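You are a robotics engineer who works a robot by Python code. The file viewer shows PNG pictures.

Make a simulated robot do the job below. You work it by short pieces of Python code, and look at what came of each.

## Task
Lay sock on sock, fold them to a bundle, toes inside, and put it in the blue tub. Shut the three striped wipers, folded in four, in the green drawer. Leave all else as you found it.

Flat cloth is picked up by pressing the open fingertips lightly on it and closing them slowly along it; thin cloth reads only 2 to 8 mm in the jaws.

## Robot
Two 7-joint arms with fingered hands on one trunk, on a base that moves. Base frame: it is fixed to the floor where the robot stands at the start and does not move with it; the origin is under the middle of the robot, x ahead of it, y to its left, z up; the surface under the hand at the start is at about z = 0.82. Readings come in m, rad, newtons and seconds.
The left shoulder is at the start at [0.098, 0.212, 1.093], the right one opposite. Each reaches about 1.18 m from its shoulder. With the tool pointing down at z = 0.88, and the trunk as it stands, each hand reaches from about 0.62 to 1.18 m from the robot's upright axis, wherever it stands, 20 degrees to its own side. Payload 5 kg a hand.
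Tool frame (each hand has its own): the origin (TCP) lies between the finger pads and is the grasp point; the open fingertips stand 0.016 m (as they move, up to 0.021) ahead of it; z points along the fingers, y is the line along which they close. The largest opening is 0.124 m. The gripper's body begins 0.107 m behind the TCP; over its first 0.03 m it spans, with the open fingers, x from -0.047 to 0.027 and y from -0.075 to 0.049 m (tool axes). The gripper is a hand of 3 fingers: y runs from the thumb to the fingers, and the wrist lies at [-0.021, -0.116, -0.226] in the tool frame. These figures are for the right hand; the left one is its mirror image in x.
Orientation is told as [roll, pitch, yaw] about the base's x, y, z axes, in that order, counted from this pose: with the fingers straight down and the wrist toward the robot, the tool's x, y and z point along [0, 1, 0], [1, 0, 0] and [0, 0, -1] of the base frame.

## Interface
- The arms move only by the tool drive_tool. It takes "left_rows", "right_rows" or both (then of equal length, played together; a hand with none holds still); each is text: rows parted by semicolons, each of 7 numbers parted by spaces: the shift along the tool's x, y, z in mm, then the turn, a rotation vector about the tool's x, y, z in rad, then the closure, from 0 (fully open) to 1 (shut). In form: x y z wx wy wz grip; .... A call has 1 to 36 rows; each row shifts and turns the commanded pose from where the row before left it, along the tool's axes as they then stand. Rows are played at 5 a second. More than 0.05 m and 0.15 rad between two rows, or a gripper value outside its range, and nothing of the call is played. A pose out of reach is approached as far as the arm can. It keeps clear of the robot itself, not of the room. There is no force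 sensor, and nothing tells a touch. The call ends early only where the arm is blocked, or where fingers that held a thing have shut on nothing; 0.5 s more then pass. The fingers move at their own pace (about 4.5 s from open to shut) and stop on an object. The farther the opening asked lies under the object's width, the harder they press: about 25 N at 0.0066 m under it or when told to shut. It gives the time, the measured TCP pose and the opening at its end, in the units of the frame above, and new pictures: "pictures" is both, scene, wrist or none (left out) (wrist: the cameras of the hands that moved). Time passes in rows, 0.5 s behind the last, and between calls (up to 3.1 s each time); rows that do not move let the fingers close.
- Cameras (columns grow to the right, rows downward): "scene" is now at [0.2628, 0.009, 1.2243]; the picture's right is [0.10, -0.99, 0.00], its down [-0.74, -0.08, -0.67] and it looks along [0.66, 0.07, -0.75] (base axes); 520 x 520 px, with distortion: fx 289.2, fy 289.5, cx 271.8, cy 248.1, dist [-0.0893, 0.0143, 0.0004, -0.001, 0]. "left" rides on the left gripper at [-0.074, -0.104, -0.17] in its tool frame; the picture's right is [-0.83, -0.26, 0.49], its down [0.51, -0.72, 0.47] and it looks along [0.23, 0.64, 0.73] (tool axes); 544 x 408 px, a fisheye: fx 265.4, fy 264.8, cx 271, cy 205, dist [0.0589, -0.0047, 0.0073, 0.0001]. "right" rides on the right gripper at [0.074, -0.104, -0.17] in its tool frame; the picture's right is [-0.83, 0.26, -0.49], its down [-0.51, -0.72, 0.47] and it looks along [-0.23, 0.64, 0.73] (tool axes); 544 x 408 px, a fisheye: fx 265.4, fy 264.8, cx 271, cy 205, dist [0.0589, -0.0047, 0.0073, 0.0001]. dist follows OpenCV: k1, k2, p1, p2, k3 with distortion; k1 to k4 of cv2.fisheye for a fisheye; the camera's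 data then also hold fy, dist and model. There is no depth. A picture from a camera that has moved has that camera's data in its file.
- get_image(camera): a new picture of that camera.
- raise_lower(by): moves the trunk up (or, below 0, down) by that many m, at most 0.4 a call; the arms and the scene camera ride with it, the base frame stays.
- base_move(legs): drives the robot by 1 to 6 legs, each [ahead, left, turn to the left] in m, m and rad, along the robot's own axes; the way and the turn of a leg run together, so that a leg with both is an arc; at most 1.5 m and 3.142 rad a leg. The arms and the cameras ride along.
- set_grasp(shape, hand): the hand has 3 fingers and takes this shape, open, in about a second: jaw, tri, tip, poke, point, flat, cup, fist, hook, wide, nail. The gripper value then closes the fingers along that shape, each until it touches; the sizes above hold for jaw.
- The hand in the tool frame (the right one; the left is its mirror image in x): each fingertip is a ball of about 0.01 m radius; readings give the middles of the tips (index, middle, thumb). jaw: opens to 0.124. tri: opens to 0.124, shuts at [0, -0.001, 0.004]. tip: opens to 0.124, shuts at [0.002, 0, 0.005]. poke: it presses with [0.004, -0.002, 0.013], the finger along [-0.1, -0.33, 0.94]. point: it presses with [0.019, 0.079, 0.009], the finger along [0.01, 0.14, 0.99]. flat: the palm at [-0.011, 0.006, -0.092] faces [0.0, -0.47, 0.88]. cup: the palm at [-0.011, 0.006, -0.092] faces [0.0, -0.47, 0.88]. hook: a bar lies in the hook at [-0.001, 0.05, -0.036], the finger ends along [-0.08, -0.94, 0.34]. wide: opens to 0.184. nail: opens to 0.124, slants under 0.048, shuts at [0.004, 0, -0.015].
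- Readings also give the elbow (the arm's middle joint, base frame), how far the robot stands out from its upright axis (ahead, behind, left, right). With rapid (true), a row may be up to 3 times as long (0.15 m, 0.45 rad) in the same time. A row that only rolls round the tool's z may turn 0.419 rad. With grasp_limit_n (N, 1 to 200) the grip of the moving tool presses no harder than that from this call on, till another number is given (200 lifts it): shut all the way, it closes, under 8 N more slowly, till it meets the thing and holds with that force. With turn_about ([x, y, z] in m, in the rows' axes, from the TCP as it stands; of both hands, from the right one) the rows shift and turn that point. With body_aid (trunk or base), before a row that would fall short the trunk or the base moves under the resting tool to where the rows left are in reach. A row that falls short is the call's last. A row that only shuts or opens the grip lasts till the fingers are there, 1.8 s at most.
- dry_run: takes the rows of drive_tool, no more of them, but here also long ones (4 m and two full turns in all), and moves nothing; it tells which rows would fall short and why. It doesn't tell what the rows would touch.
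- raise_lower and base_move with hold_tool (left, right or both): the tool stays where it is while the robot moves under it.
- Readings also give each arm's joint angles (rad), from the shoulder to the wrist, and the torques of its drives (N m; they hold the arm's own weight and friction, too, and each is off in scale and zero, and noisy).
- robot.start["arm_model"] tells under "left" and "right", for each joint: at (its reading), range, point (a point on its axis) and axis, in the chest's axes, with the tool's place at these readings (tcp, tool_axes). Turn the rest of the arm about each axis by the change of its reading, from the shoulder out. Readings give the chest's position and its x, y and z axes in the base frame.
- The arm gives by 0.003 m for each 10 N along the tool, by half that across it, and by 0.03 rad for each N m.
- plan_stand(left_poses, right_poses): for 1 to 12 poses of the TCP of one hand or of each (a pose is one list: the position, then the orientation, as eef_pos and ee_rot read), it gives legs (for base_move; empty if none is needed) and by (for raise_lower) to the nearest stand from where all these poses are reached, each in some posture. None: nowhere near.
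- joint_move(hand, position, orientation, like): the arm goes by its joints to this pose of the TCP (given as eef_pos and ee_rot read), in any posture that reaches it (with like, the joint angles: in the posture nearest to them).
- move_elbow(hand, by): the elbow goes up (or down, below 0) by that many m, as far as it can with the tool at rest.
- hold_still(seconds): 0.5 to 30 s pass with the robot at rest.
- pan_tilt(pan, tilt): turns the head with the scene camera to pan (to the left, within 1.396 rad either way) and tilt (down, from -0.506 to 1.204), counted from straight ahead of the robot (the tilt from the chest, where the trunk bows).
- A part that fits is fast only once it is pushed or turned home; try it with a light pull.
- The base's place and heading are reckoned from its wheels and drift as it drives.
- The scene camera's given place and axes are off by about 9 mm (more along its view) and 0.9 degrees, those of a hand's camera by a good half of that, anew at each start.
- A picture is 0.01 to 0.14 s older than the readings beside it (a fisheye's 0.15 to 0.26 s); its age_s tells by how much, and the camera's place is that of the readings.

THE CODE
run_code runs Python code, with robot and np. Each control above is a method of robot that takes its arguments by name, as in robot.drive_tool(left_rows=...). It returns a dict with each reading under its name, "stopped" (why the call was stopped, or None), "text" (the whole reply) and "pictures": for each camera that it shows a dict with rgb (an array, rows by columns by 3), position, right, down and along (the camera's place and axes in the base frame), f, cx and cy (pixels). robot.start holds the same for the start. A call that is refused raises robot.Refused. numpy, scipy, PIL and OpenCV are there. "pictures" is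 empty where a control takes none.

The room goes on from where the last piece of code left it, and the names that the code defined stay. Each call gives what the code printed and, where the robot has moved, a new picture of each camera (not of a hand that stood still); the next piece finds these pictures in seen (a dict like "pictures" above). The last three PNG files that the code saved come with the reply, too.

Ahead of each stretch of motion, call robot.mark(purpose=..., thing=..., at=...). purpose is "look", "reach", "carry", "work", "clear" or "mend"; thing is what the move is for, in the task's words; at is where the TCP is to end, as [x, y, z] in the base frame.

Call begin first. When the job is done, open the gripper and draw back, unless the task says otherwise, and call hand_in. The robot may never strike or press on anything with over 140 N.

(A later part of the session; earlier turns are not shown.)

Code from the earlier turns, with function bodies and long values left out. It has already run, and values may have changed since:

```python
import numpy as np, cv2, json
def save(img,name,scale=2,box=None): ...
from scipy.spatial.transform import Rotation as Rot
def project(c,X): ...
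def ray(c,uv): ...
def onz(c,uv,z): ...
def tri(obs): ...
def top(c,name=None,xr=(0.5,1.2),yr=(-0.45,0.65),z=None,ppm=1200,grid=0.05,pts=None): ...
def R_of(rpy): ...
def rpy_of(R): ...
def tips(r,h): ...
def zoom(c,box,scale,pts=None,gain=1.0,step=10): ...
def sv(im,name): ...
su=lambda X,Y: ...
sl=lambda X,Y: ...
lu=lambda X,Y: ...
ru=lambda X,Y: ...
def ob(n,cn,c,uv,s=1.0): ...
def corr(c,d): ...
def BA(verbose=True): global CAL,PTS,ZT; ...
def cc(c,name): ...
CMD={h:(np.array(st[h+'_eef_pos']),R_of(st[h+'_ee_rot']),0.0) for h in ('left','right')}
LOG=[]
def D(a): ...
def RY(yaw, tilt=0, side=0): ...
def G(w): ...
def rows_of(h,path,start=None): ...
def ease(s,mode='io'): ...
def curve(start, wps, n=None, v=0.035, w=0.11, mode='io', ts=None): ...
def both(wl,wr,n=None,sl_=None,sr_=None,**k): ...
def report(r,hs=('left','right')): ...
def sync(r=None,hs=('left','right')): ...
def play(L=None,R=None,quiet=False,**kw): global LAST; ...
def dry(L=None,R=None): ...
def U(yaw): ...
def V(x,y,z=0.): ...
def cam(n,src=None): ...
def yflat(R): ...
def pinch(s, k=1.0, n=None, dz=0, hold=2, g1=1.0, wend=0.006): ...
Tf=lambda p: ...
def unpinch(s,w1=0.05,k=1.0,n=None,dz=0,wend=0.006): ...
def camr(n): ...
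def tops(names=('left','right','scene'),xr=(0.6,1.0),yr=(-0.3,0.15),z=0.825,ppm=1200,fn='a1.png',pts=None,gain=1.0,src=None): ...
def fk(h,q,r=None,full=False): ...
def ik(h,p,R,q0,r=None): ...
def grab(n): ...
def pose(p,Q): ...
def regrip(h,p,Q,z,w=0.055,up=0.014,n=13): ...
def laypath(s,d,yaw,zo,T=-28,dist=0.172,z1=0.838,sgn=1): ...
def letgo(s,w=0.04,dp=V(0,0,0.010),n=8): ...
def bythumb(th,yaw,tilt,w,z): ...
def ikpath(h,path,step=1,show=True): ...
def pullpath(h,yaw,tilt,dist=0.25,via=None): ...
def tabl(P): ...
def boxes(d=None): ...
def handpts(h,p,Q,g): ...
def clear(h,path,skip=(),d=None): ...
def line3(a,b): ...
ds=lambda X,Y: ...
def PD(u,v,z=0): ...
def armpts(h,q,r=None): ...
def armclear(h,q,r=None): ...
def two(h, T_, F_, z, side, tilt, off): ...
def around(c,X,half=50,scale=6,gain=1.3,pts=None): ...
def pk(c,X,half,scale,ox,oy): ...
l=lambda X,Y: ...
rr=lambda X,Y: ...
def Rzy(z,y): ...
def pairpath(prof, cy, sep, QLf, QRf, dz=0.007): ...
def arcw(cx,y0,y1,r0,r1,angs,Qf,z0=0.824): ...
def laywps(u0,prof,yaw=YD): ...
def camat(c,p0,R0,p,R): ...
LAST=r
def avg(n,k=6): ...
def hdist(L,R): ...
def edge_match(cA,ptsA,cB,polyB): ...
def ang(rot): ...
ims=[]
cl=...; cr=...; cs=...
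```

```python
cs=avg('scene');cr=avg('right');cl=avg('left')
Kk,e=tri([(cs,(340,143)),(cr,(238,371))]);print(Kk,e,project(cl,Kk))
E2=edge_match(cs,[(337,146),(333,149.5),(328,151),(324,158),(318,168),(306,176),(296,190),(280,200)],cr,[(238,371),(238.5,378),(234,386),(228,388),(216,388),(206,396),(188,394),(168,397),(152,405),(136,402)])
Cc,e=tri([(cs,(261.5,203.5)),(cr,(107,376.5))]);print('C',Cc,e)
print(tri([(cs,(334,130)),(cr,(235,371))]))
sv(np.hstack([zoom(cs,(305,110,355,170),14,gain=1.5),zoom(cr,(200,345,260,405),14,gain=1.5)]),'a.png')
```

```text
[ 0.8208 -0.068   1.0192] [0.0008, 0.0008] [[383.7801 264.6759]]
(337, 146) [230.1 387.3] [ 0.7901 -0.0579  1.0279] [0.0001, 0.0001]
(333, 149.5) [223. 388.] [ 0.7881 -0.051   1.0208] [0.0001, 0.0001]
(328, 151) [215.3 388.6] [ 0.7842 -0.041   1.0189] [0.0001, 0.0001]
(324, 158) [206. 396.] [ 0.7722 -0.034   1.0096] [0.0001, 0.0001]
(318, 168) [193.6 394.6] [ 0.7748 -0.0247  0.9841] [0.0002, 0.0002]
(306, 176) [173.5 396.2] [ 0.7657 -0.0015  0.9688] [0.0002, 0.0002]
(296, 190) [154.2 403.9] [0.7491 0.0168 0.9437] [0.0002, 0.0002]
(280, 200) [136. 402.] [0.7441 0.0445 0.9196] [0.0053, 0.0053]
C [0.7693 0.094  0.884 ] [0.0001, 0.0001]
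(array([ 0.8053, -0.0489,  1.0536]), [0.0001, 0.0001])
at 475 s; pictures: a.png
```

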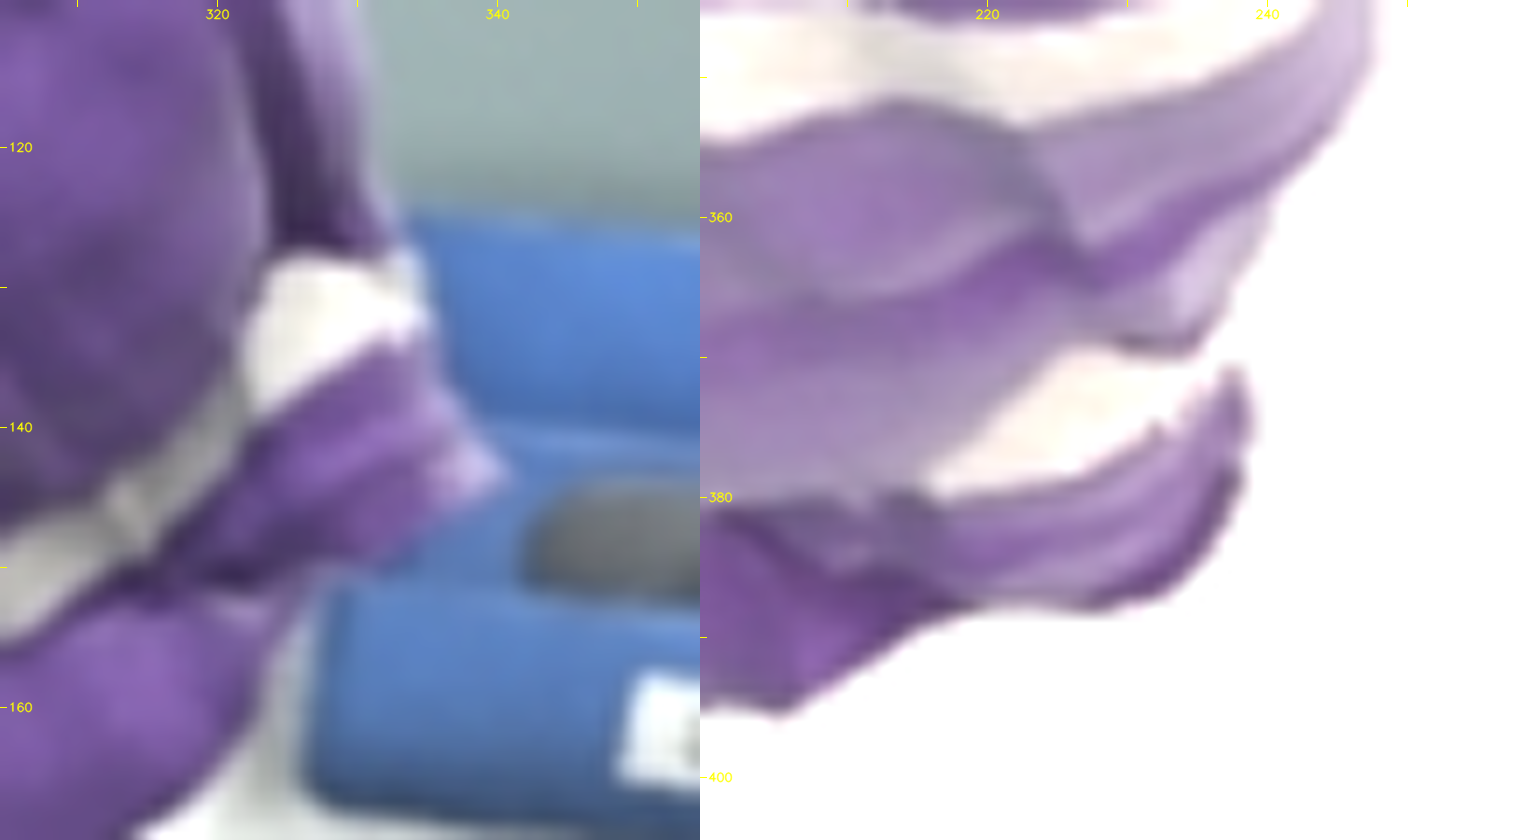

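```python
off=V(0.81,-0.065,1.025)-np.array(LAST['right_eef_pos'])
def Rz(a): return Rot.from_euler('z',D(a)).as_matrix()
for P in (V(0.88,0.04,1.24),V(0.90,0.0,1.23)):
  for yaw,tilt,side in [(-105,10,0),(-115,5,0),(-125,0,5),(-100,5,-12),(-135,0,10)]:
    R=curve(CMD['right'],[(P,RY(yaw,tilt,side),1.0)],n=26)
    t=robot.dry_run(right_rows=rows_of('right',R))['text'];Qs=ikpath('right',R,show=False);print(P,yaw,tilt,side,t[:120].split('\n')[0],Qs[-1].round(2))
Kx=V(0.88,0.04,1.24)+Rz(-110)@off;print(Kx)
for yaw in (70,85,100,115):
  for side in (-55,-70,-85):
    Q=RY(yaw,0,side)
    L=curve(CMD['left'],[(V(0.69,0.18,1.06),RY(yaw/2,0,side),G(0.04)),(Kx-Q[:,2]*0.10,Q,G(0.04)),(Kx,Q,G(0.04))],n=30)
    t=robot.dry_run(left_rows=rows_of('left',L))['text'];Qs=ikpath('left',L,show=False);print(yaw,side,t[:120].split('\n')[0],Qs[-1].round(2),Qs[:,3].max().round(2),min(armclear('left',q)['front'][0] for q in Qs))
```

```text
[0.88 0.04 1.24] -105 10 0 every row is in reach [ 2.7  -0.29 -2.57  0.61 -0.96  2.01 -0.92]
[0.88 0.04 1.24] -115 5 0 right hand would fall short: row 21, 22, 23 (row 21: joint 3, 6 at its end (1 is at the shoulder); short by 0.003 m and  [ 2.71 -0.26 -2.57  0.62 -0.82  2.01 -0.73]
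[0.88 0.04 1.24] -125 0 5 right hand would fall short: row 22, 23 (row 22: joint 3, 6 at its end (1 is at the shoulder); short by 0.003 m and 0.07 [ 2.71 -0.25 -2.57  0.6  -0.73  2.01 -0.52]
[0.88 0.04 1.24] -100 5 -12 right hand would fall short: row 21, 22, 23 (row 21: joint 3, 6 at its end (1 is at the shoulder); short by 0.003 m and  [ 2.7  -0.26 -2.57  0.6  -0.86  2.01 -1.08]
[0.88 0.04 1.24] -135 0 10 right hand would fall short: row 21, 22, 23, 24 (row 21: joint 3, 6 at its end (1 is at the shoulder); short by 0.003 m  [ 2.72 -0.25 -2.57  0.63 -0.7   2.01 -0.3 ]
[0.9  0.   1.23] -105 10 0 right hand would fall short: row 23 (row 23: joint 3, 6 at its end (1 is at the shoulder); short by 0.004 m and 0.07 rad [ 2.66 -0.26 -2.57  0.57 -1.02  2.01 -0.97]
[0.9  0.   1.23] -115 5 0 right hand would fall short: row 22, 23 (row 22: joint 3, 6 at its end (1 is at the shoulder); short by 0.003 m and 0.07 [ 2.67 -0.22 -2.57  0.59 -0.88  2.01 -0.79]
[0.9  0.   1.23] -125 0 5 right hand would fall short: row 22, 23 (row 22: joint 3, 6 at its end (1 is at the shoulder); short by 0.004 m and 0.08 [ 2.67 -0.21 -2.57  0.57 -0.8   2.01 -0.57]
[0.9  0.   1.23] -100 5 -12 right hand would fall short: row 22, 23 (row 22: joint 3, 6 at its end (1 is at the shoulder); short by 0.003 m and 0.05 [ 2.66 -0.22 -2.57  0.56 -0.93  2.01 -1.14]
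[0.9  0.   1.23] -135 0 10 right hand would fall short: row 21, 22, 23, 24 (row 21: joint 3, 6 at its end (1 is at the shoulder); short by 0.003 m  [ 2.68 -0.21 -2.57  0.59 -0.77  2.01 -0.35]
[0.806  0.0784 1.0184]
70 -55 every row is in reach [ 1.19  0.23 -0.6   2.07 -0.34 -1.81  1.95] 2.43 0.043
70 -70 every row is in reach [ 1.1   0.29 -0.64  2.11 -0.47 -1.58  2.18] 2.46 0.058
70 -85 every row is in reach [ 0.78 -0.12 -0.31  2.09 -0.77 -1.    2.01] 2.43 0.066
85 -55 every row is in reach [ 1.11 -0.07 -0.48  1.97 -0.78 -1.83  1.84] 2.44 0.029
85 -70 every row is in reach [ 1.15  0.18 -0.71  2.01 -0.7  -1.79  2.25] 2.47 0.036
85 -85 every row is in reach [ 0.82 -0.2  -0.37  1.98 -1.14 -1.15  2.2 ] 2.45 0.064
100 -55 every row is in reach [ 1.12 -0.23 -0.43  1.83 -1.09 -1.86  1.9 ] 2.45 0.037
100 -70 every row is in reach [ 1.13 -0.02 -0.63  1.86 -1.02 -1.86  2.22] 2.48 0.03
100 -85 every row is in reach [ 0.89 -0.26 -0.42  1.83 -1.41 -1.36  2.36] 2.46 0.052
115 -55 left hand would fall short: row 25 (row 25: joint 2, 6 at its end (1 is at the shoulder); short by 0.007 m and 0.035 rad [ 1.16 -0.36 -0.35  1.65 -1.34 -1.92  2.03] 2.45 0.042
115 -70 every row is in reach [ 1.13 -0.21 -0.52  1.67 -1.31 -1.9   2.26] 2.48 0.038
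115 -85 every row is in reach [ 0.99 -0.31 -0.42  1.65 -1.59 -1.59  2.48] 2.46 0.049
at 475 s; pictures: scene
```

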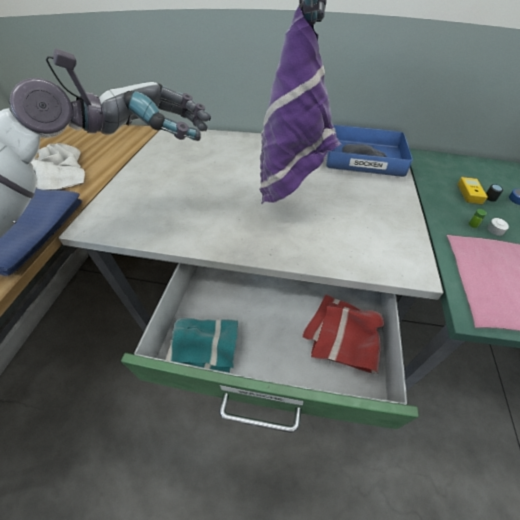

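```python
for i in (67,68,69,70,72,127,128,len(LOG)-1):
    r=LOG[i];print(i,np.round(r['left_eef_pos'],3),ang(r['left_ee_rot']),r['left_joint angles'],r['left_elbow'],armclear('left',r['left_joint angles'],r)['front'],'|',r['right_joint angles'],r['right_elbow'])
print(np.round(robot.start['arm_model']['left']['range'],2))
```

```text
67 [0.741 0.331 0.97 ] [-45.  10.   0.] [1.6, 1.227, -0.97, 1.838, 1.655, -0.93, -0.295] [0.2571, 0.6519, 1.1099] (0.43, 5) | [2.328, 0.665, -1.316, 1.895, -2.18, 1.367, -2.07] [0.4689, -0.4791, 1.279]
68 [0.703 0.147 1.03 ] [ 18.  16. -47.] [1.319, 1.114, -0.801, 2.328, 0.501, -0.92, 1.756] [0.264, 0.63, 1.0351] (0.324, 5) | [2.529, 0.38, -1.593, 1.635, -2.171, 1.855, -1.51] [0.5002, -0.3561, 1.369]
69 [0.683 0.052 1.06 ] [ 47.   0. -66.] [1.271, 0.661, -0.806, 2.45, 0.051, -1.59, 2.279] [0.3619, 0.4849, 0.9072] (0.197, 2) | [2.531, 0.38, -1.593, 1.635, -2.171, 1.855, -1.51] [0.501, -0.3561, 1.3691]
70 [ 0.764 -0.047  1.036] [ 59.  -0. -67.] [1.372, 0.34, -0.986, 2.135, -0.25, -1.735, 2.365] [0.4362, 0.343, 0.8869] (0.106, 0) | [2.531, 0.38, -1.593, 1.635, -2.171, 1.855, -1.51] [0.501, -0.3561, 1.3691]
72 [0.745 0.227 1.17 ] [ -4.   8. -18.] [1.796, 1.005, -0.761, 1.977, 1.246, -1.374, 0.859] [0.3542, 0.6021, 1.123] (0.419, 10) | [2.358, 0.649, -1.398, 1.925, -1.876, 1.536, -1.758] [0.4711, -0.472, 1.2879]
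127 [0.743 0.035 0.935] [-15.  -0. -76.] [1.093, 0.661, -0.559, 1.742, 1.785, -0.768, 0.513] [0.3132, 0.491, 0.868] (0.161, 3) | [2.463, 0.562, -1.717, 1.864, -1.902, 1.356, -1.778] [0.4829, -0.4363, 1.3249]
128 [ 0.729 -0.027  0.924] [-15.  -0. -76.] [1.107, 0.611, -0.646, 1.782, 1.663, -0.686, 0.611] [0.3231, 0.469, 0.8578] (0.131, 3) | [2.463, 0.562, -1.717, 1.864, -1.902, 1.354, -1.778] [0.4829, -0.4363, 1.3249]
134 [0.775 0.216 1.06 ] [  0.  -0. -64.] [1.203, 0.97, -0.435, 1.838, 1.637, -0.838, 0.829] [0.2819, 0.5978, 0.981] (0.34, 3) | [2.492, 0.506, -1.536, 1.758, -2.115, 1.426, -1.859] [0.487, -0.412, 1.3471]
[[-1.15  2.97]
 [-0.4   2.57]
 [-2.57  2.57]
 [ 0.03  2.51]
 [-2.86  2.86]
 [-2.01  2.01]
 [-3.    3.  ]]
at 475 s; pictures: none, as the robot has not moved
```

```python
for P in (V(0.84,0.0,1.25),V(0.84,-0.06,1.25),V(0.80,-0.04,1.28)):
  for yaw,tilt,side in [(-45,10,-40),(-30,10,-50),(-15,10,-58),(0,10,-65),(20,10,-75),(-30,10,-62),(0,10,-80),(-30,-10,-50),(-30,30,-55)]:
    R=curve(CMD['right'],[(P,RY(yaw,tilt,side),1.0)],n=22)
    t=robot.dry_run(right_rows=rows_of('right',R))['text'];Qs=ikpath('right',R,show=False);print(P,yaw,tilt,side,round(320+yaw+2.5*side),t[:110].split('\n')[0],Qs[-1].round(2))
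```

```text
[0.84 0.   1.25] -45 10 -40 175 every row is in reach [ 2.7  -0.22 -2.33  0.78 -1.5   2.01 -2.01]
[0.84 0.   1.25] -30 10 -50 165 every row is in reach [ 2.67 -0.15 -2.16  0.94 -1.77  2.01 -2.18]
[0.84 0.   1.25] -15 10 -58 160 every row is in reach [ 2.63 -0.05 -1.99  1.15 -2.06  2.01 -2.32]
[0.84 0.   1.25] 0 10 -65 158 every row is in reach [ 2.65  0.03 -1.98  1.36 -2.18  1.91 -2.41]
[0.84 0.   1.25] 20 10 -75 152 every row is in reach [ 2.7   0.12 -2.03  1.63 -2.37  1.75 -2.47]
[0.84 0.   1.25] -30 10 -62 135 every row is in reach [ 2.67 -0.28 -2.39  0.81 -1.68  2.01 -2.36]
[0.84 0.   1.25] 0 10 -80 120 every row is in reach [ 2.65 -0.07 -2.12  1.32 -2.24  1.97 -2.52]
[0.84 0.   1.25] -30 -10 -50 165 every row is in reach [ 2.63 -0.19 -2.18  0.68 -1.56  2.01 -2.49]
[0.84 0.   1.25] -30 30 -55 152 every row is in reach [ 2.72 -0.25 -2.38  1.03 -1.81  2.01 -1.97]
[ 0.84 -0.06  1.25] -45 10 -40 175 every row is in reach [ 2.72 -0.07 -2.25  0.94 -1.58  2.01 -1.96]
[ 0.84 -0.06  1.25] -30 10 -50 165 every row is in reach [ 2.69 -0.02 -2.13  1.09 -1.83  2.01 -2.15]
[ 0.84 -0.06  1.25] -15 10 -58 160 every row is in reach [ 2.64  0.08 -1.98  1.27 -2.1   2.01 -2.31]
[ 0.84 -0.06  1.25] 0 10 -65 158 every row is in reach [ 2.67  0.14 -1.99  1.47 -2.21  1.9  -2.4 ]
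[ 0.84 -0.06  1.25] 20 10 -75 152 every row is in reach [ 2.71  0.24 -2.04  1.72 -2.41  1.73 -2.48]
[ 0.84 -0.06  1.25] -30 10 -62 135 every row is in reach [ 2.7  -0.14 -2.33  0.98 -1.75  2.01 -2.3 ]
[ 0.84 -0.06  1.25] 0 10 -80 120 every row is in reach [ 2.67  0.05 -2.13  1.44 -2.28  1.96 -2.49]
[ 0.84 -0.06  1.25] -30 -10 -50 165 every row is in reach [ 2.65 -0.04 -2.11  0.86 -1.63  2.01 -2.44]
[ 0.84 -0.06  1.25] -30 30 -55 152 every row is in reach [ 2.75 -0.12 -2.35  1.18 -1.87  2.01 -1.92]
[ 0.8  -0.04  1.28] -45 10 -40 175 every row is in reach [ 2.83 -0.1  -2.3   1.04 -1.45  2.01 -1.92]
[ 0.8  -0.04  1.28] -30 10 -50 165 every row is in reach [ 2.8  -0.04 -2.18  1.16 -1.68  2.01 -2.1 ]
[ 0.8  -0.04  1.28] -15 10 -58 160 every row is in reach [ 2.75  0.04 -2.04  1.34 -1.94  2.01 -2.25]
[ 0.8  -0.04  1.28] 0 10 -65 158 every row is in reach [ 2.72  0.13 -1.96  1.53 -2.16  1.96 -2.39]
[ 0.8  -0.04  1.28] 20 10 -75 152 every row is in reach [ 2.77  0.22 -2.    1.78 -2.35  1.79 -2.48]
[ 0.8  -0.04  1.28] -30 10 -62 135 every row is in reach [ 2.81 -0.18 -2.38  1.08 -1.61  2.01 -2.26]
[ 0.8  -0.04  1.28] 0 10 -80 120 every row is in reach [ 2.75  0.03 -2.11  1.5  -2.19  2.01 -2.47]
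[ 0.8  -0.04  1.28] -30 -10 -50 165 every row is in reach [ 2.76 -0.06 -2.19  0.96 -1.48  2.01 -2.38]
[ 0.8  -0.04  1.28] -30 30 -55 152 every row is in reach [ 2.86 -0.16 -2.38  1.26 -1.74  2.01 -1.89]
at 475 s; pictures: scene
```

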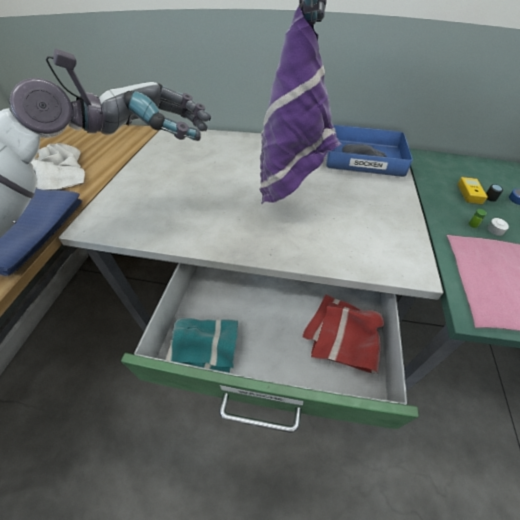

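```python
PR2=V(0.85,-0.03,1.265);QR2=RY(-12,10,-70)
R=curve(CMD['right'],[(PR2,QR2,1.0)],n=20)
print(hdist([CMD['left']]*20,R));Qs=ikpath('right',R);dry(R=R)
robot.mark(purpose='mend',thing='purple striped wiper',at=PR2.tolist())
r=play(R=R)
cs=grab('scene');cr=grab('right');cl=grab('left')
sv(zoom(cs,(170,0,400,230),4,gain=1.3),'a.png')
sv(np.vstack([cv2.resize(cr['rgb'],None,fx=2,fy=2,interpolation=cv2.INTER_CUBIC),cv2.resize(cl['rgb'],None,fx=2,fy=2,interpolation=cv2.INTER_CUBIC)]),'b.png')
```

```text
(0.135, 19)
  min [ 2.5  -0.06 -2.09  1.16 -2.15  1.45 -2.47] max [ 2.64  0.49 -1.55  1.75 -2.08  2.01 -1.87] err 0.0
every row is in reach
right fingertips at the last pose, as now bent (base frame): [[0.861, -0.036, 1.261], [0.853, -0.041, 1.281], [0.845, -0.032, 1.267]]
r t=479.3 [ 0.8504 -0.0315  1.2664] err mm [ 0.4 -1.5  1.4] rot 0.006 w 0.0032 tipz [1.2602 1.2812 1.2665] tq [43.51, 7.38, 10.1, -5.75]
at 480 s; pictures: scene, right, a.png, b.png
```

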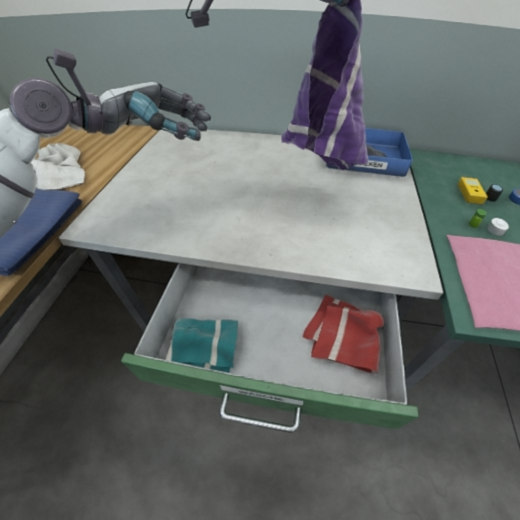

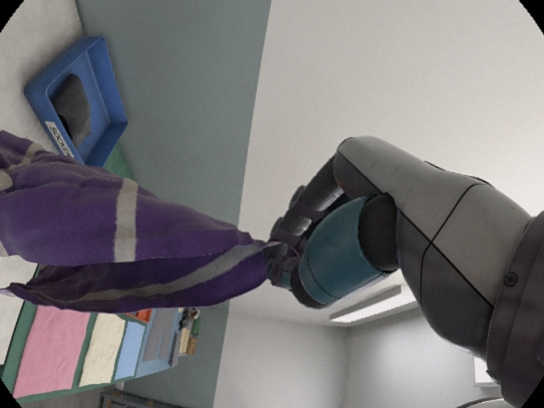

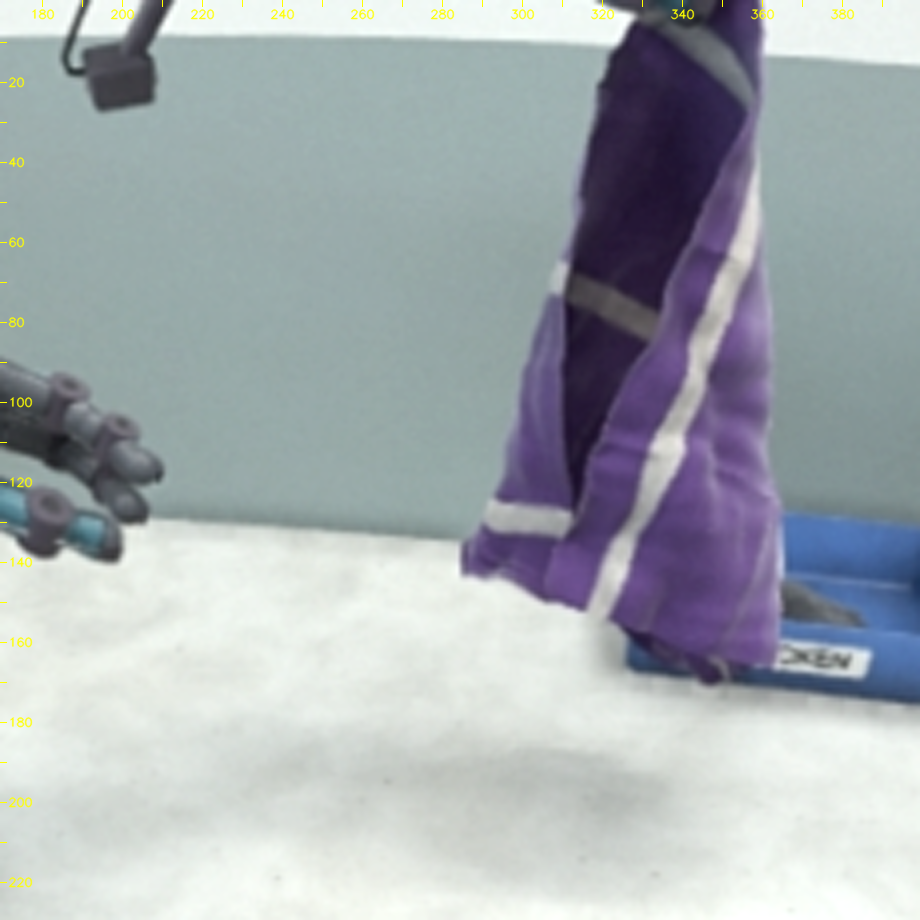

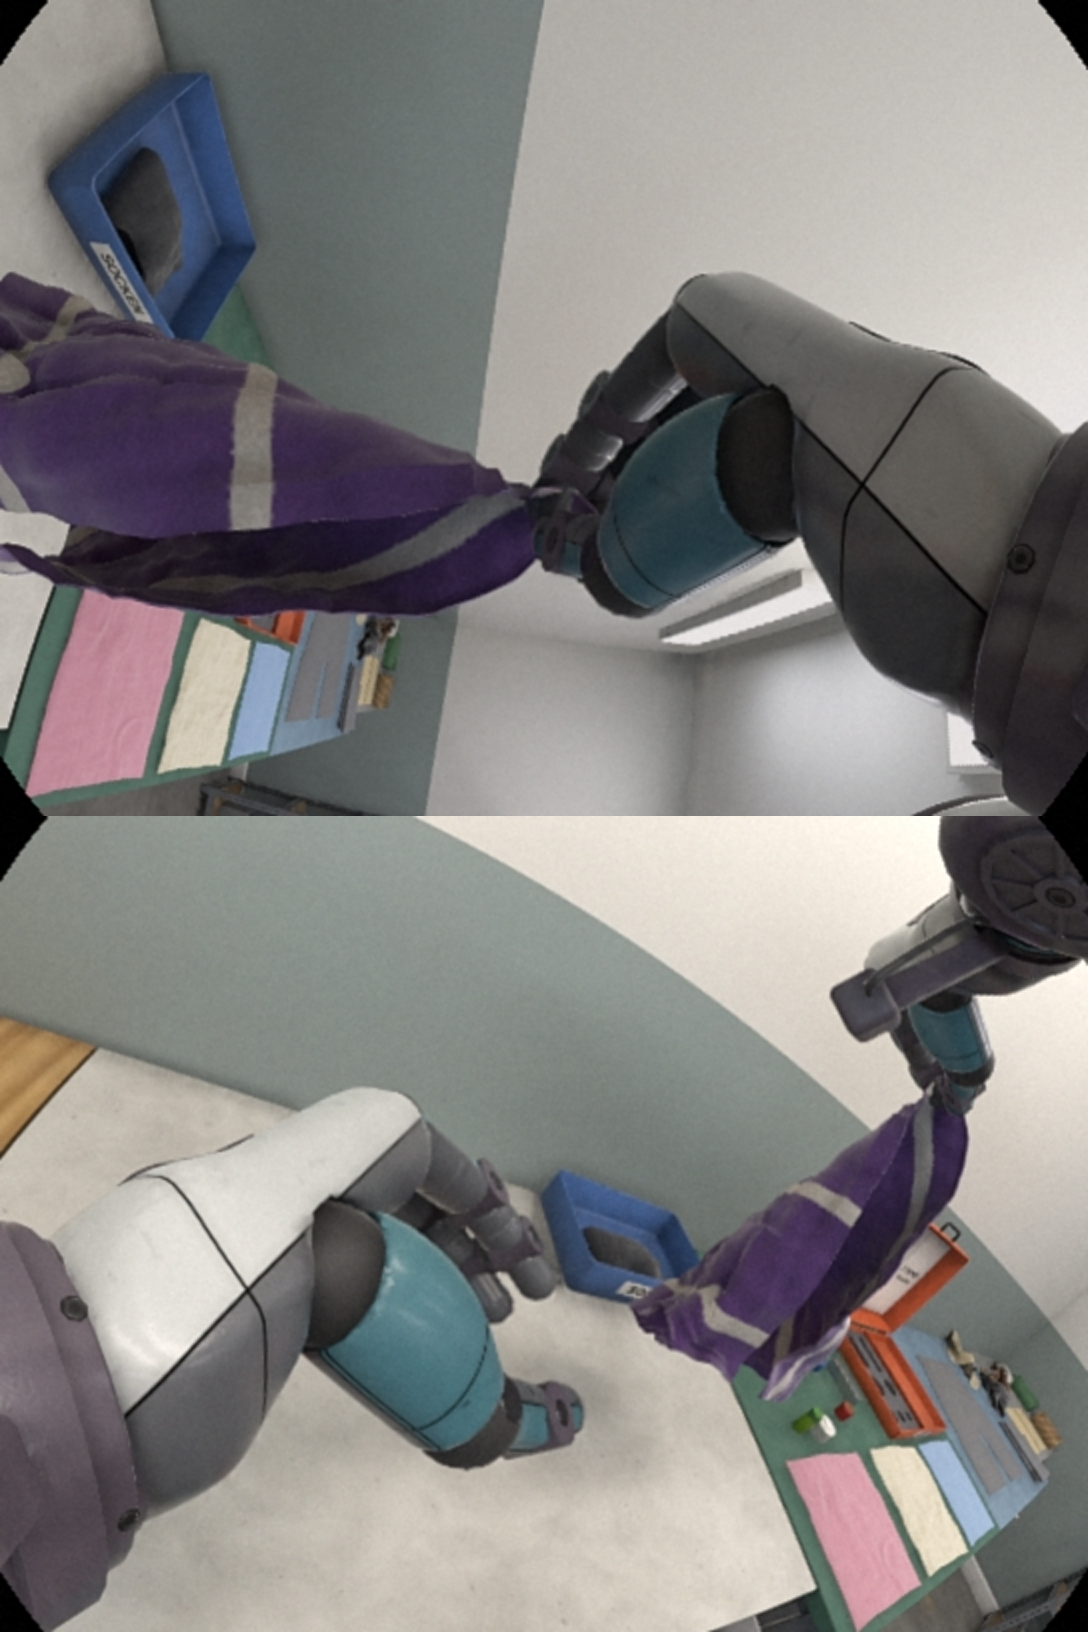

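```python
ims=[]
for i in range(3):
    cs=grab('scene');cl=grab('left')
    ims.append(np.hstack([zoom(cs,(265,90,375,180),7,gain=1.6),zoom(cl,(305,215,440,305),7,gain=1.6)]))
sv(np.vstack(ims),'a.png')
```

```text
at 484 s; pictures: a.png
```

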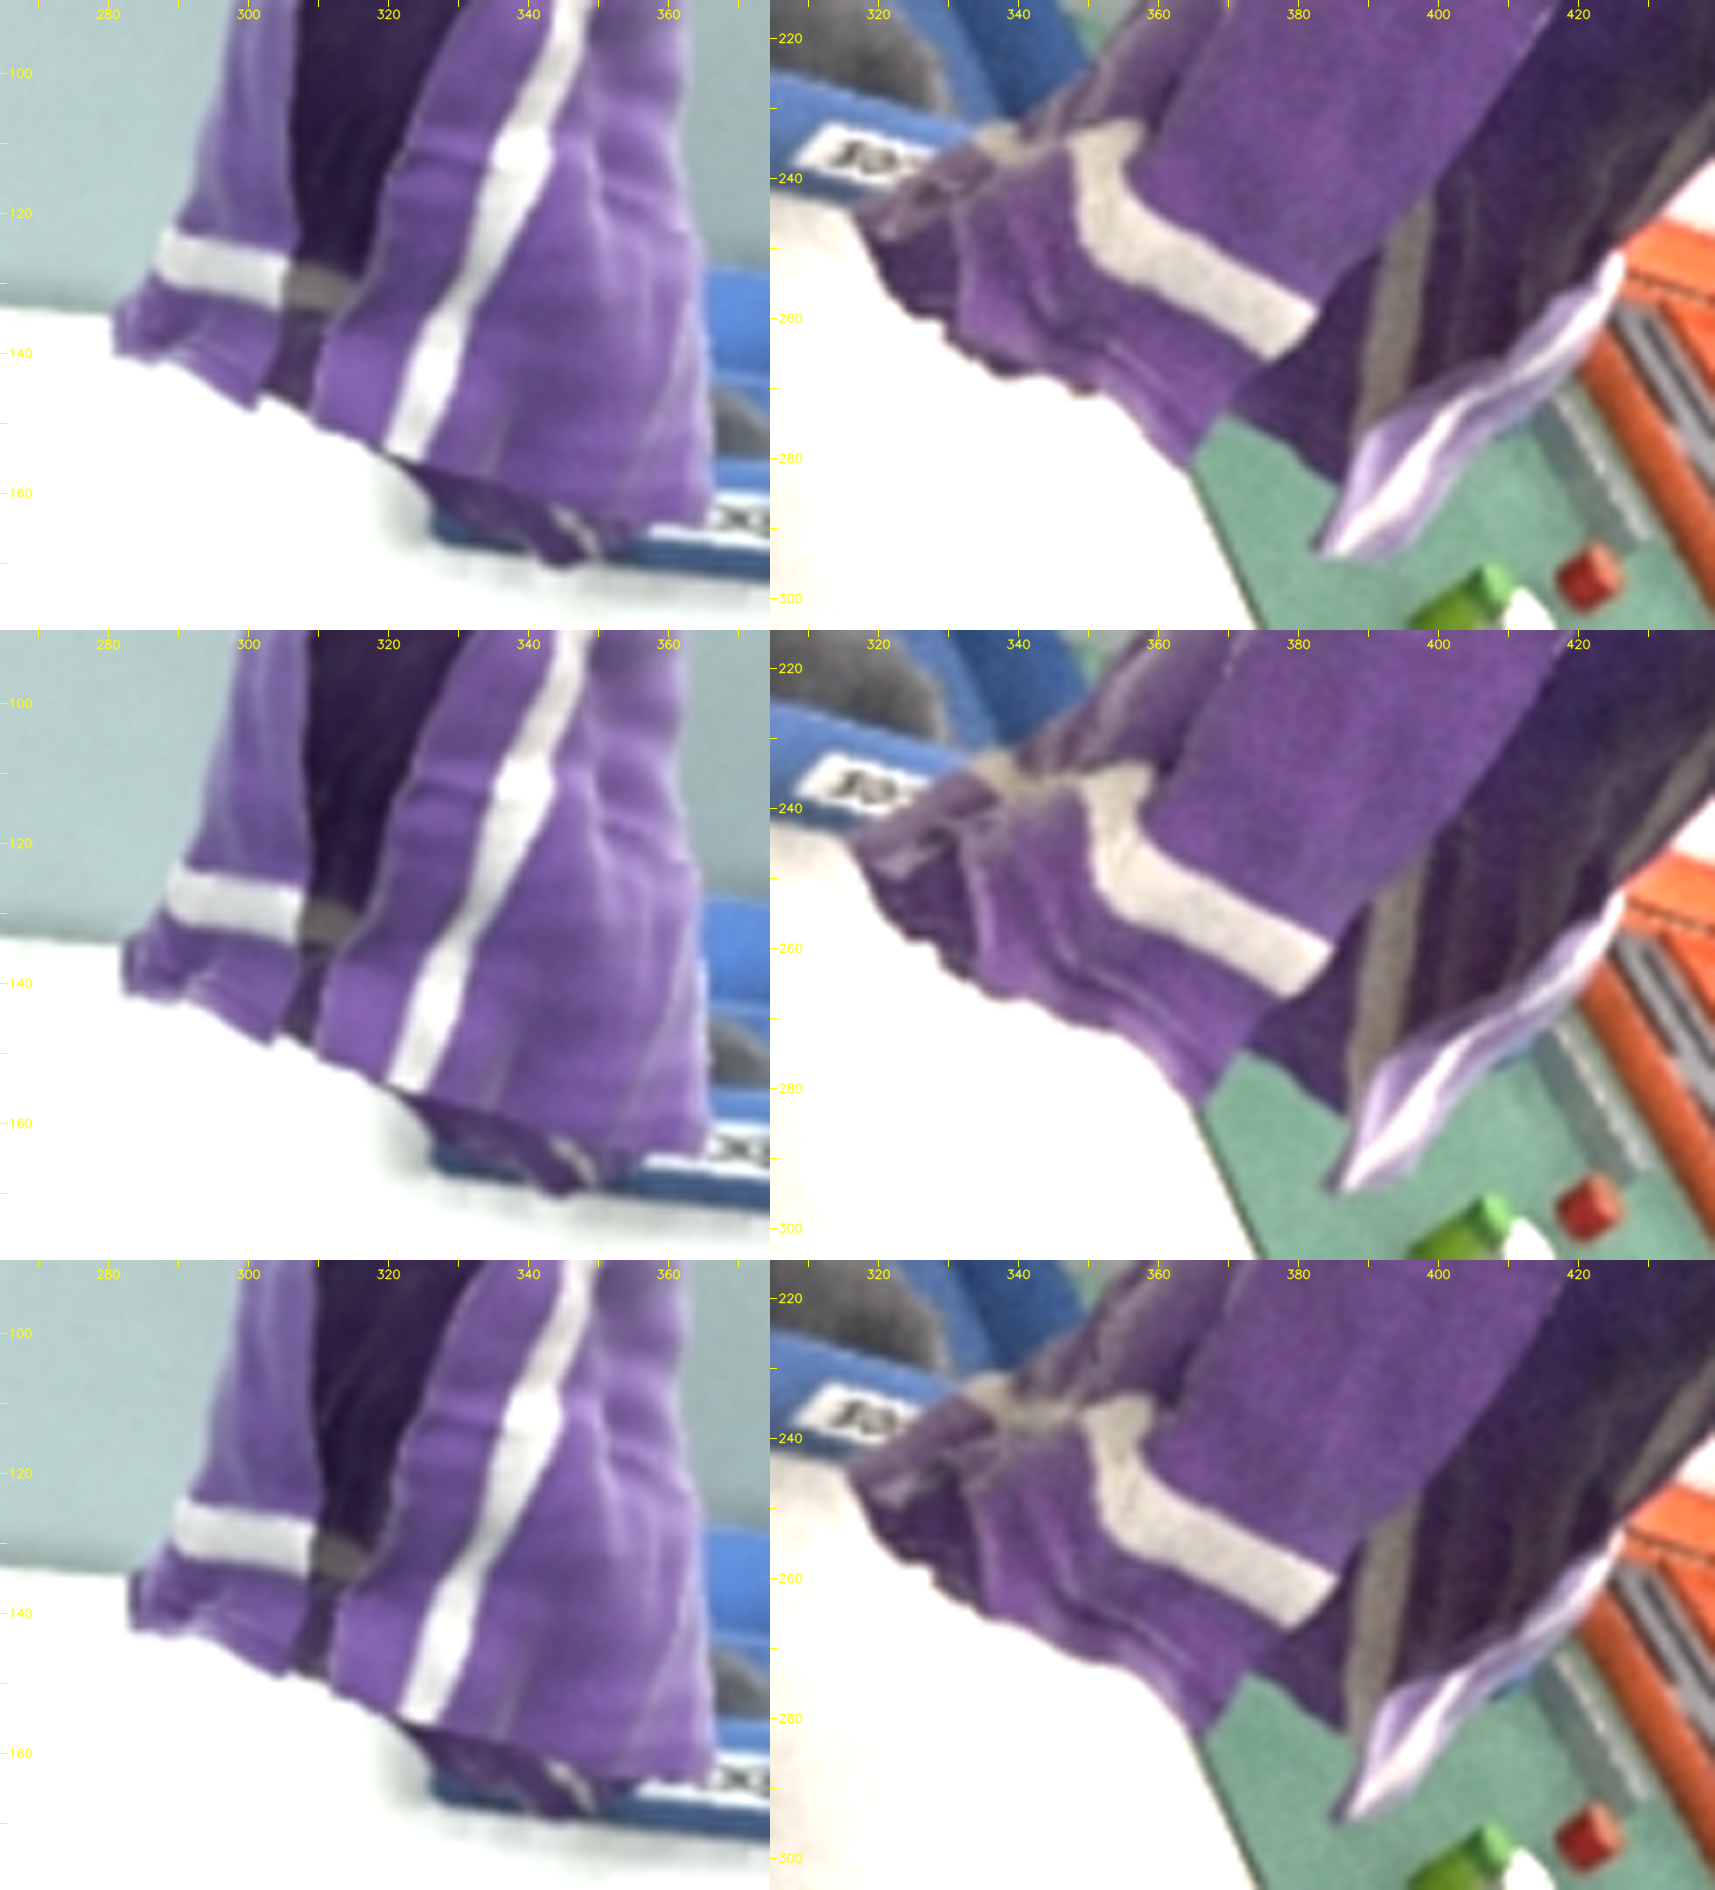

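```python
cs=avg('scene');cl=avg('left')
sv(np.hstack([zoom(cs,(270,105,340,165),13,gain=1.7),zoom(cl,(325,240,405,300),13,gain=1.6)]),'a.png')
```

```text
at 484 s; pictures: a.png
```

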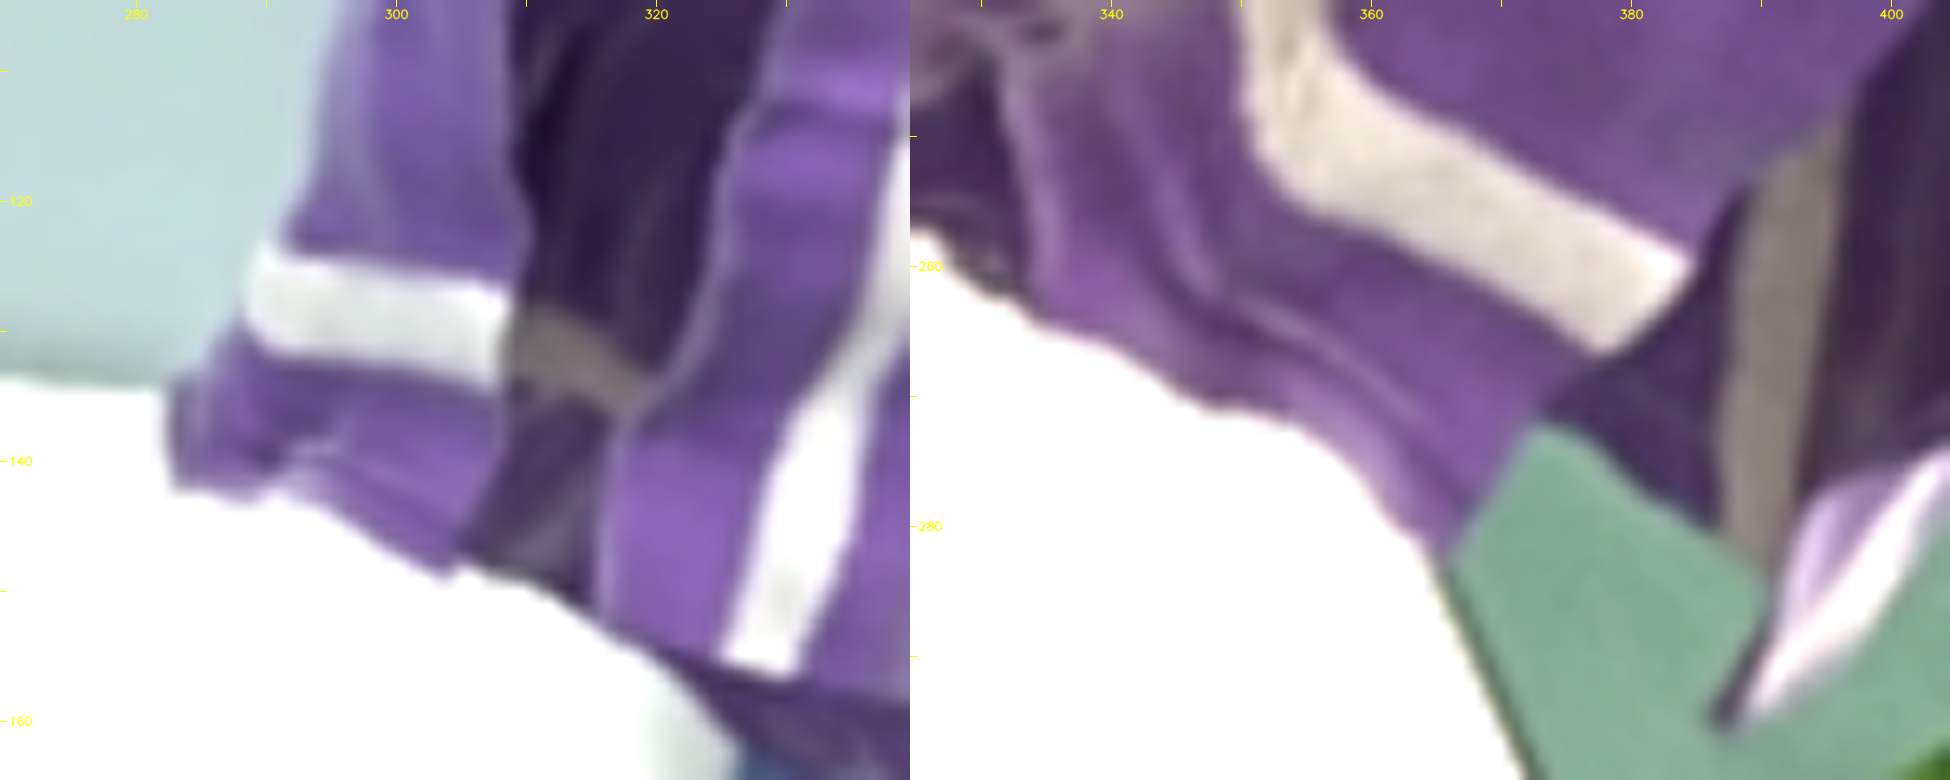

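```python
Kk,e=tri([(cs,(304,149)),(cl,(365.3,283.5))]);print('K',Kk,e)
Sk,e=tri([(cs,(308.3,130.8)),(cl,(381.5,263.3))]);print('stripe end',Sk,e)
Dk,e=tri([(cs,(315.5,152)),(cl,(387,295.5))]);print('D',Dk,e)
E2=edge_match(cs,[(299,146),(294,143),(288,143),(283,142)],cl,[(365.3,283.5),(360,276.5),(354,272),(347,271),(340,266.5),(333,263),(325,257)])
SS=edge_match(cs,[(302,129.5),(296,128.5),(290,127.5)],cl,[(381.5,263.3),(370,258),(360,253.5),(354,249),(353,241)])
Cc,e=tri([(cs,(345,170)),(cl,(316,245))]);print('C?',Cc,e)
```

```text
K [0.7874 0.0077 1.0161] [0.0019, 0.0019]
stripe end [0.799  0.0019 1.0503] [0.0012, 0.0012]
D [ 0.7602 -0.0143  1.0266] [0.0016, 0.0016]
(299, 146) [355.9 273.4] [0.8045 0.0177 1.0141] [0.0007, 0.0007]
(294, 143) [357.7 274.8] [0.7968 0.0286 1.0232] [0.0016, 0.0016]
(288, 143) [361.5 278.4] [0.7843 0.0397 1.0308] [0.0, 0.0]
(283, 142) [364.2 282.1] [0.7744 0.0492 1.0376] [0.0, 0.0]
(302, 129.5) [353.2 242.9] [0.8477 0.0136 1.0305] [0.0, 0.0]
(296, 128.5) [378.7 262. ] [0.7932 0.0259 1.0576] [0.0, 0.0]
(290, 127.5) [371.6 258.7] [0.7984 0.0377 1.0566] [0.0, 0.0]
C? [ 0.9837 -0.1214  0.859 ] [0.0055, 0.0055]
at 484 s; pictures: none, as the robot has not moved
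```

```python
for fin in [(0,-90,90),(0,-120,80),(0,-150,75),(10,-135,80),(0,-180,70)]:
    wps=[(V(0.83,-0.03,1.23),RY(-8,0,-10),1.0),(V(0.79,-0.02,1.20),RY(0,-25,50),1.0),(V(0.74,0.0,1.17),RY(fin[0],(fin[1]-25)/2,fin[2]),1.0),(V(0.73,0.0,1.16),RY(*fin),1.0)]
    R=curve(CMD['right'],wps,n=36,w=0.13)
    t=robot.dry_run(right_rows=rows_of('right',R))['text'];Qs=ikpath('right',R,show=False);print(fin,t[:160].split('\n')[0],Qs[-1].round(2),Qs.min(0).round(2),Qs.max(0).round(2))
cs=avg('scene');cl=avg('left')
sv(np.hstack([zoom(cs,(285,105,355,175),13,gain=1.7),zoom(cl,(355,235,430,305),13,gain=1.6)]),'a.png')
```

```text
(0, -90, 90) every row is in reach [ 2.01  0.84 -1.23  1.79 -1.02  1.09 -0.7 ] [ 1.97 -0.03 -2.04  1.17 -2.14  0.82 -2.45] [ 2.63  0.91 -1.21  1.93 -1.02  2.01 -0.7 ]
(0, -120, 80) every row is in reach [ 2.01  0.71 -1.27  1.5  -0.62  1.44 -0.66] [ 2.01 -0.03 -2.04  1.17 -2.14  1.11 -2.45] [ 2.63  0.82 -1.22  1.74 -0.62  2.01 -0.66]
(0, -150, 75) every row is in reach [ 1.96  0.64 -1.3   1.34 -0.28  1.59 -0.43] [ 1.96 -0.03 -2.03  1.17 -2.14  1.19 -2.45] [ 2.63  0.74 -1.22  1.63 -0.28  2.01 -0.43]
(10, -135, 80) every row is in reach [ 2.03  0.59 -1.33  1.28 -0.44  1.71 -0.61] [ 2.03 -0.03 -2.03  1.17 -2.14  1.19 -2.45] [ 2.63  0.74 -1.22  1.63 -0.44  2.01 -0.61]
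(0, -180, 70) every row is in reach [ 1.87  0.64 -1.33  1.34  0.06  1.56 -0.18] [ 1.87 -0.02 -2.03  1.17 -2.13  1.22 -2.45] [ 2.63  0.73 -1.22  1.63  0.06  2.01 -0.18]
at 484 s; pictures: scene, a.png
```

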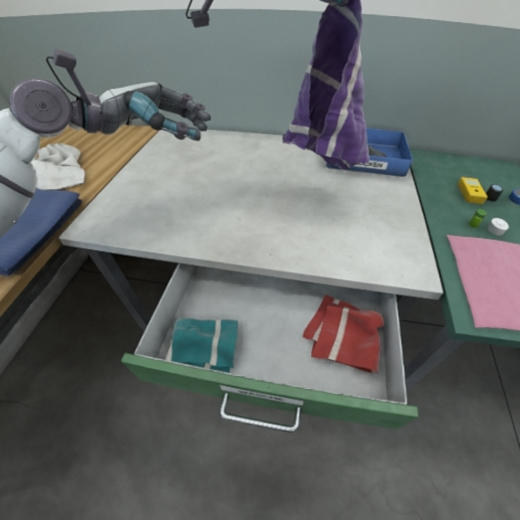

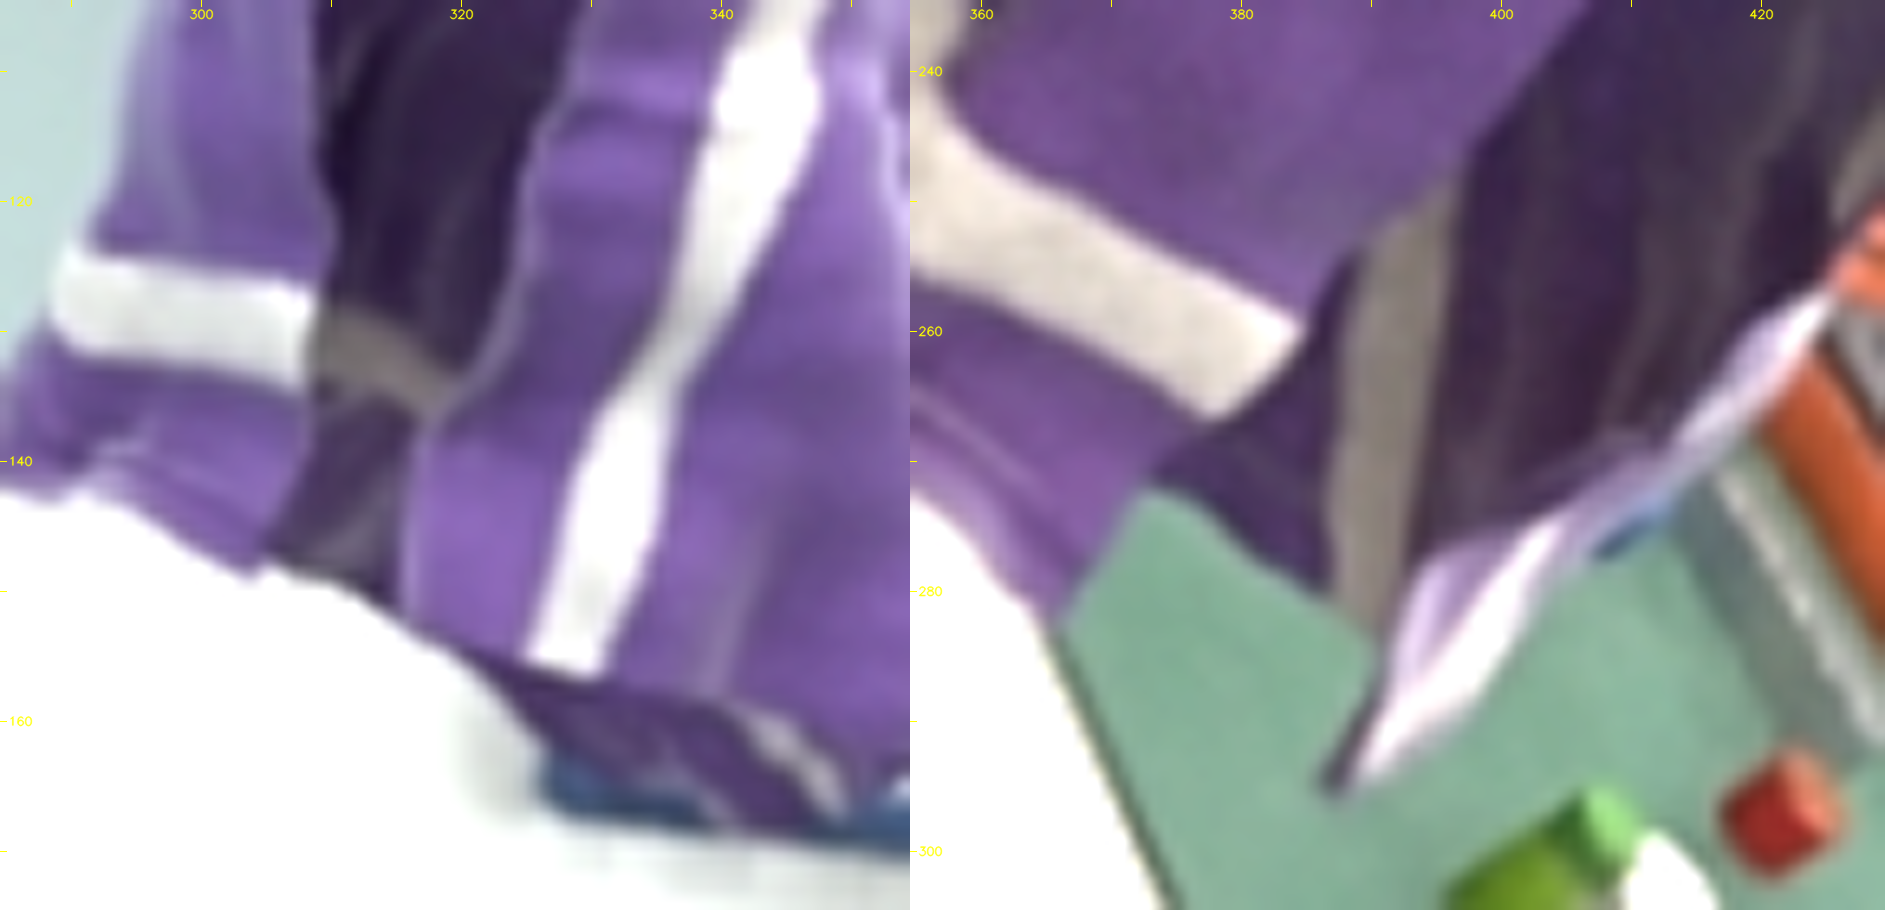

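```python
Dk,e=tri([(cs,(315.5,152.5)),(cl,(387,295.5))]);print('D',Dk,e)
D1,e=tri([(cs,(316.5,138)),(cl,(394,278))]);print('e3',D1,e)
D2,e=tri([(cs,(324.5,125)),(cl,(409,270))]);print('e3',D2,e)
D3,e=tri([(cs,(328,155.7)),(cl,(390,293.5))]);print('stripe end',D3,e)
D4,e=tri([(cs,(332,138)),(cl,(403,276))]);print('stripe',D4,e)
KE=[Kk,Sk,Kk+V(0.02,0.02,0),Sk+V(0.02,0.02,0),Sk+V(0.04,0.04,0),Sk+V(0.012,-0.002,0.04)]
for yaw,tilt in ((25,-10),(35,-10),(45,-10)):
    Q=RY(yaw,tilt,-72);P=Dk+V(0.003,-0.011,0.016)
    pre=P-Q[:,2]*0.06
    L=curve(CMD['left'],[(V(0.735,0.11,1.06),RY(yaw*0.6,tilt/2,-70),G(0.032)),(pre,Q,G(0.028)),(P,Q,G(0.028))],n=18)
    Qs=ikpath('left',L);print(yaw,'elbow',min(armclear('left',q)['front'][0] for q in Qs),hdist(L,[CMD['right']]*len(L)))
    print(np.round([(X-P)@Q for X in (Dk,D1,D2,D3,D4)],3).tolist());print(np.round([(X-P)@Q for X in KE],3).tolist())
```

```text
D [ 0.7601 -0.0146  1.0261] [0.0011, 0.0011]
e3 [ 0.7753 -0.0143  1.0486] [0.0008, 0.0008]
e3 [ 0.7758 -0.0257  1.0724] [0.0033, 0.0033]
stripe end [ 0.7663 -0.0402  1.0183] [0.0003, 0.0003]
stripe [ 0.7782 -0.044   1.0496] [0.0004, 0.0004]
  min [ 1.1   0.49 -0.59  1.87  0.43 -1.14  0.88] max [ 1.19  0.99 -0.43  2.22  1.6  -0.75  1.96] err 0.0
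25 elbow 0.124 (0.112, 8)
[[0.018, 0.005, -0.006], [-0.007, 0.014, -0.008], [-0.032, 0.006, -0.005], [0.018, 0.001, 0.021], [-0.015, 0.004, 0.019]]
[[0.025, 0.04, -0.013], [-0.012, 0.042, -0.014], [0.023, 0.066, -0.024], [-0.013, 0.068, -0.025], [-0.015, 0.094, -0.035], [-0.053, 0.045, -0.02]]
  min [ 1.07  0.41 -0.6   1.87  0.2  -1.32  0.89] max [ 1.19  0.99 -0.4   2.29  1.6  -0.75  2.08] err 0.0
35 elbow 0.091 (0.116, 8)
[[0.018, 0.007, -0.006], [-0.008, 0.015, -0.005], [-0.032, 0.005, -0.003], [0.019, -0.002, 0.021], [-0.015, 0.0, 0.02]]
[[0.022, 0.043, -0.007], [-0.015, 0.043, -0.007], [0.019, 0.07, -0.013], [-0.018, 0.07, -0.013], [-0.021, 0.098, -0.019], [-0.056, 0.045, -0.011]]
  min [ 1.05  0.33 -0.64  1.87 -0.02 -1.49  0.89] max [ 1.19  0.99 -0.38  2.34  1.59 -0.74  2.16] err 0.0
45 elbow 0.064 (0.12, 7)
[[0.017, 0.008, -0.005], [-0.009, 0.015, -0.002], [-0.033, 0.003, -0.001], [0.02, -0.004, 0.02], [-0.014, -0.004, 0.02]]
[[0.02, 0.045, -0.0], [-0.017, 0.043, 0.001], [0.015, 0.072, -0.002], [-0.022, 0.071, -0.001], [-0.026, 0.098, -0.002], [-0.059, 0.043, -0.002]]
at 484 s; pictures: none, as the robot has not moved
```

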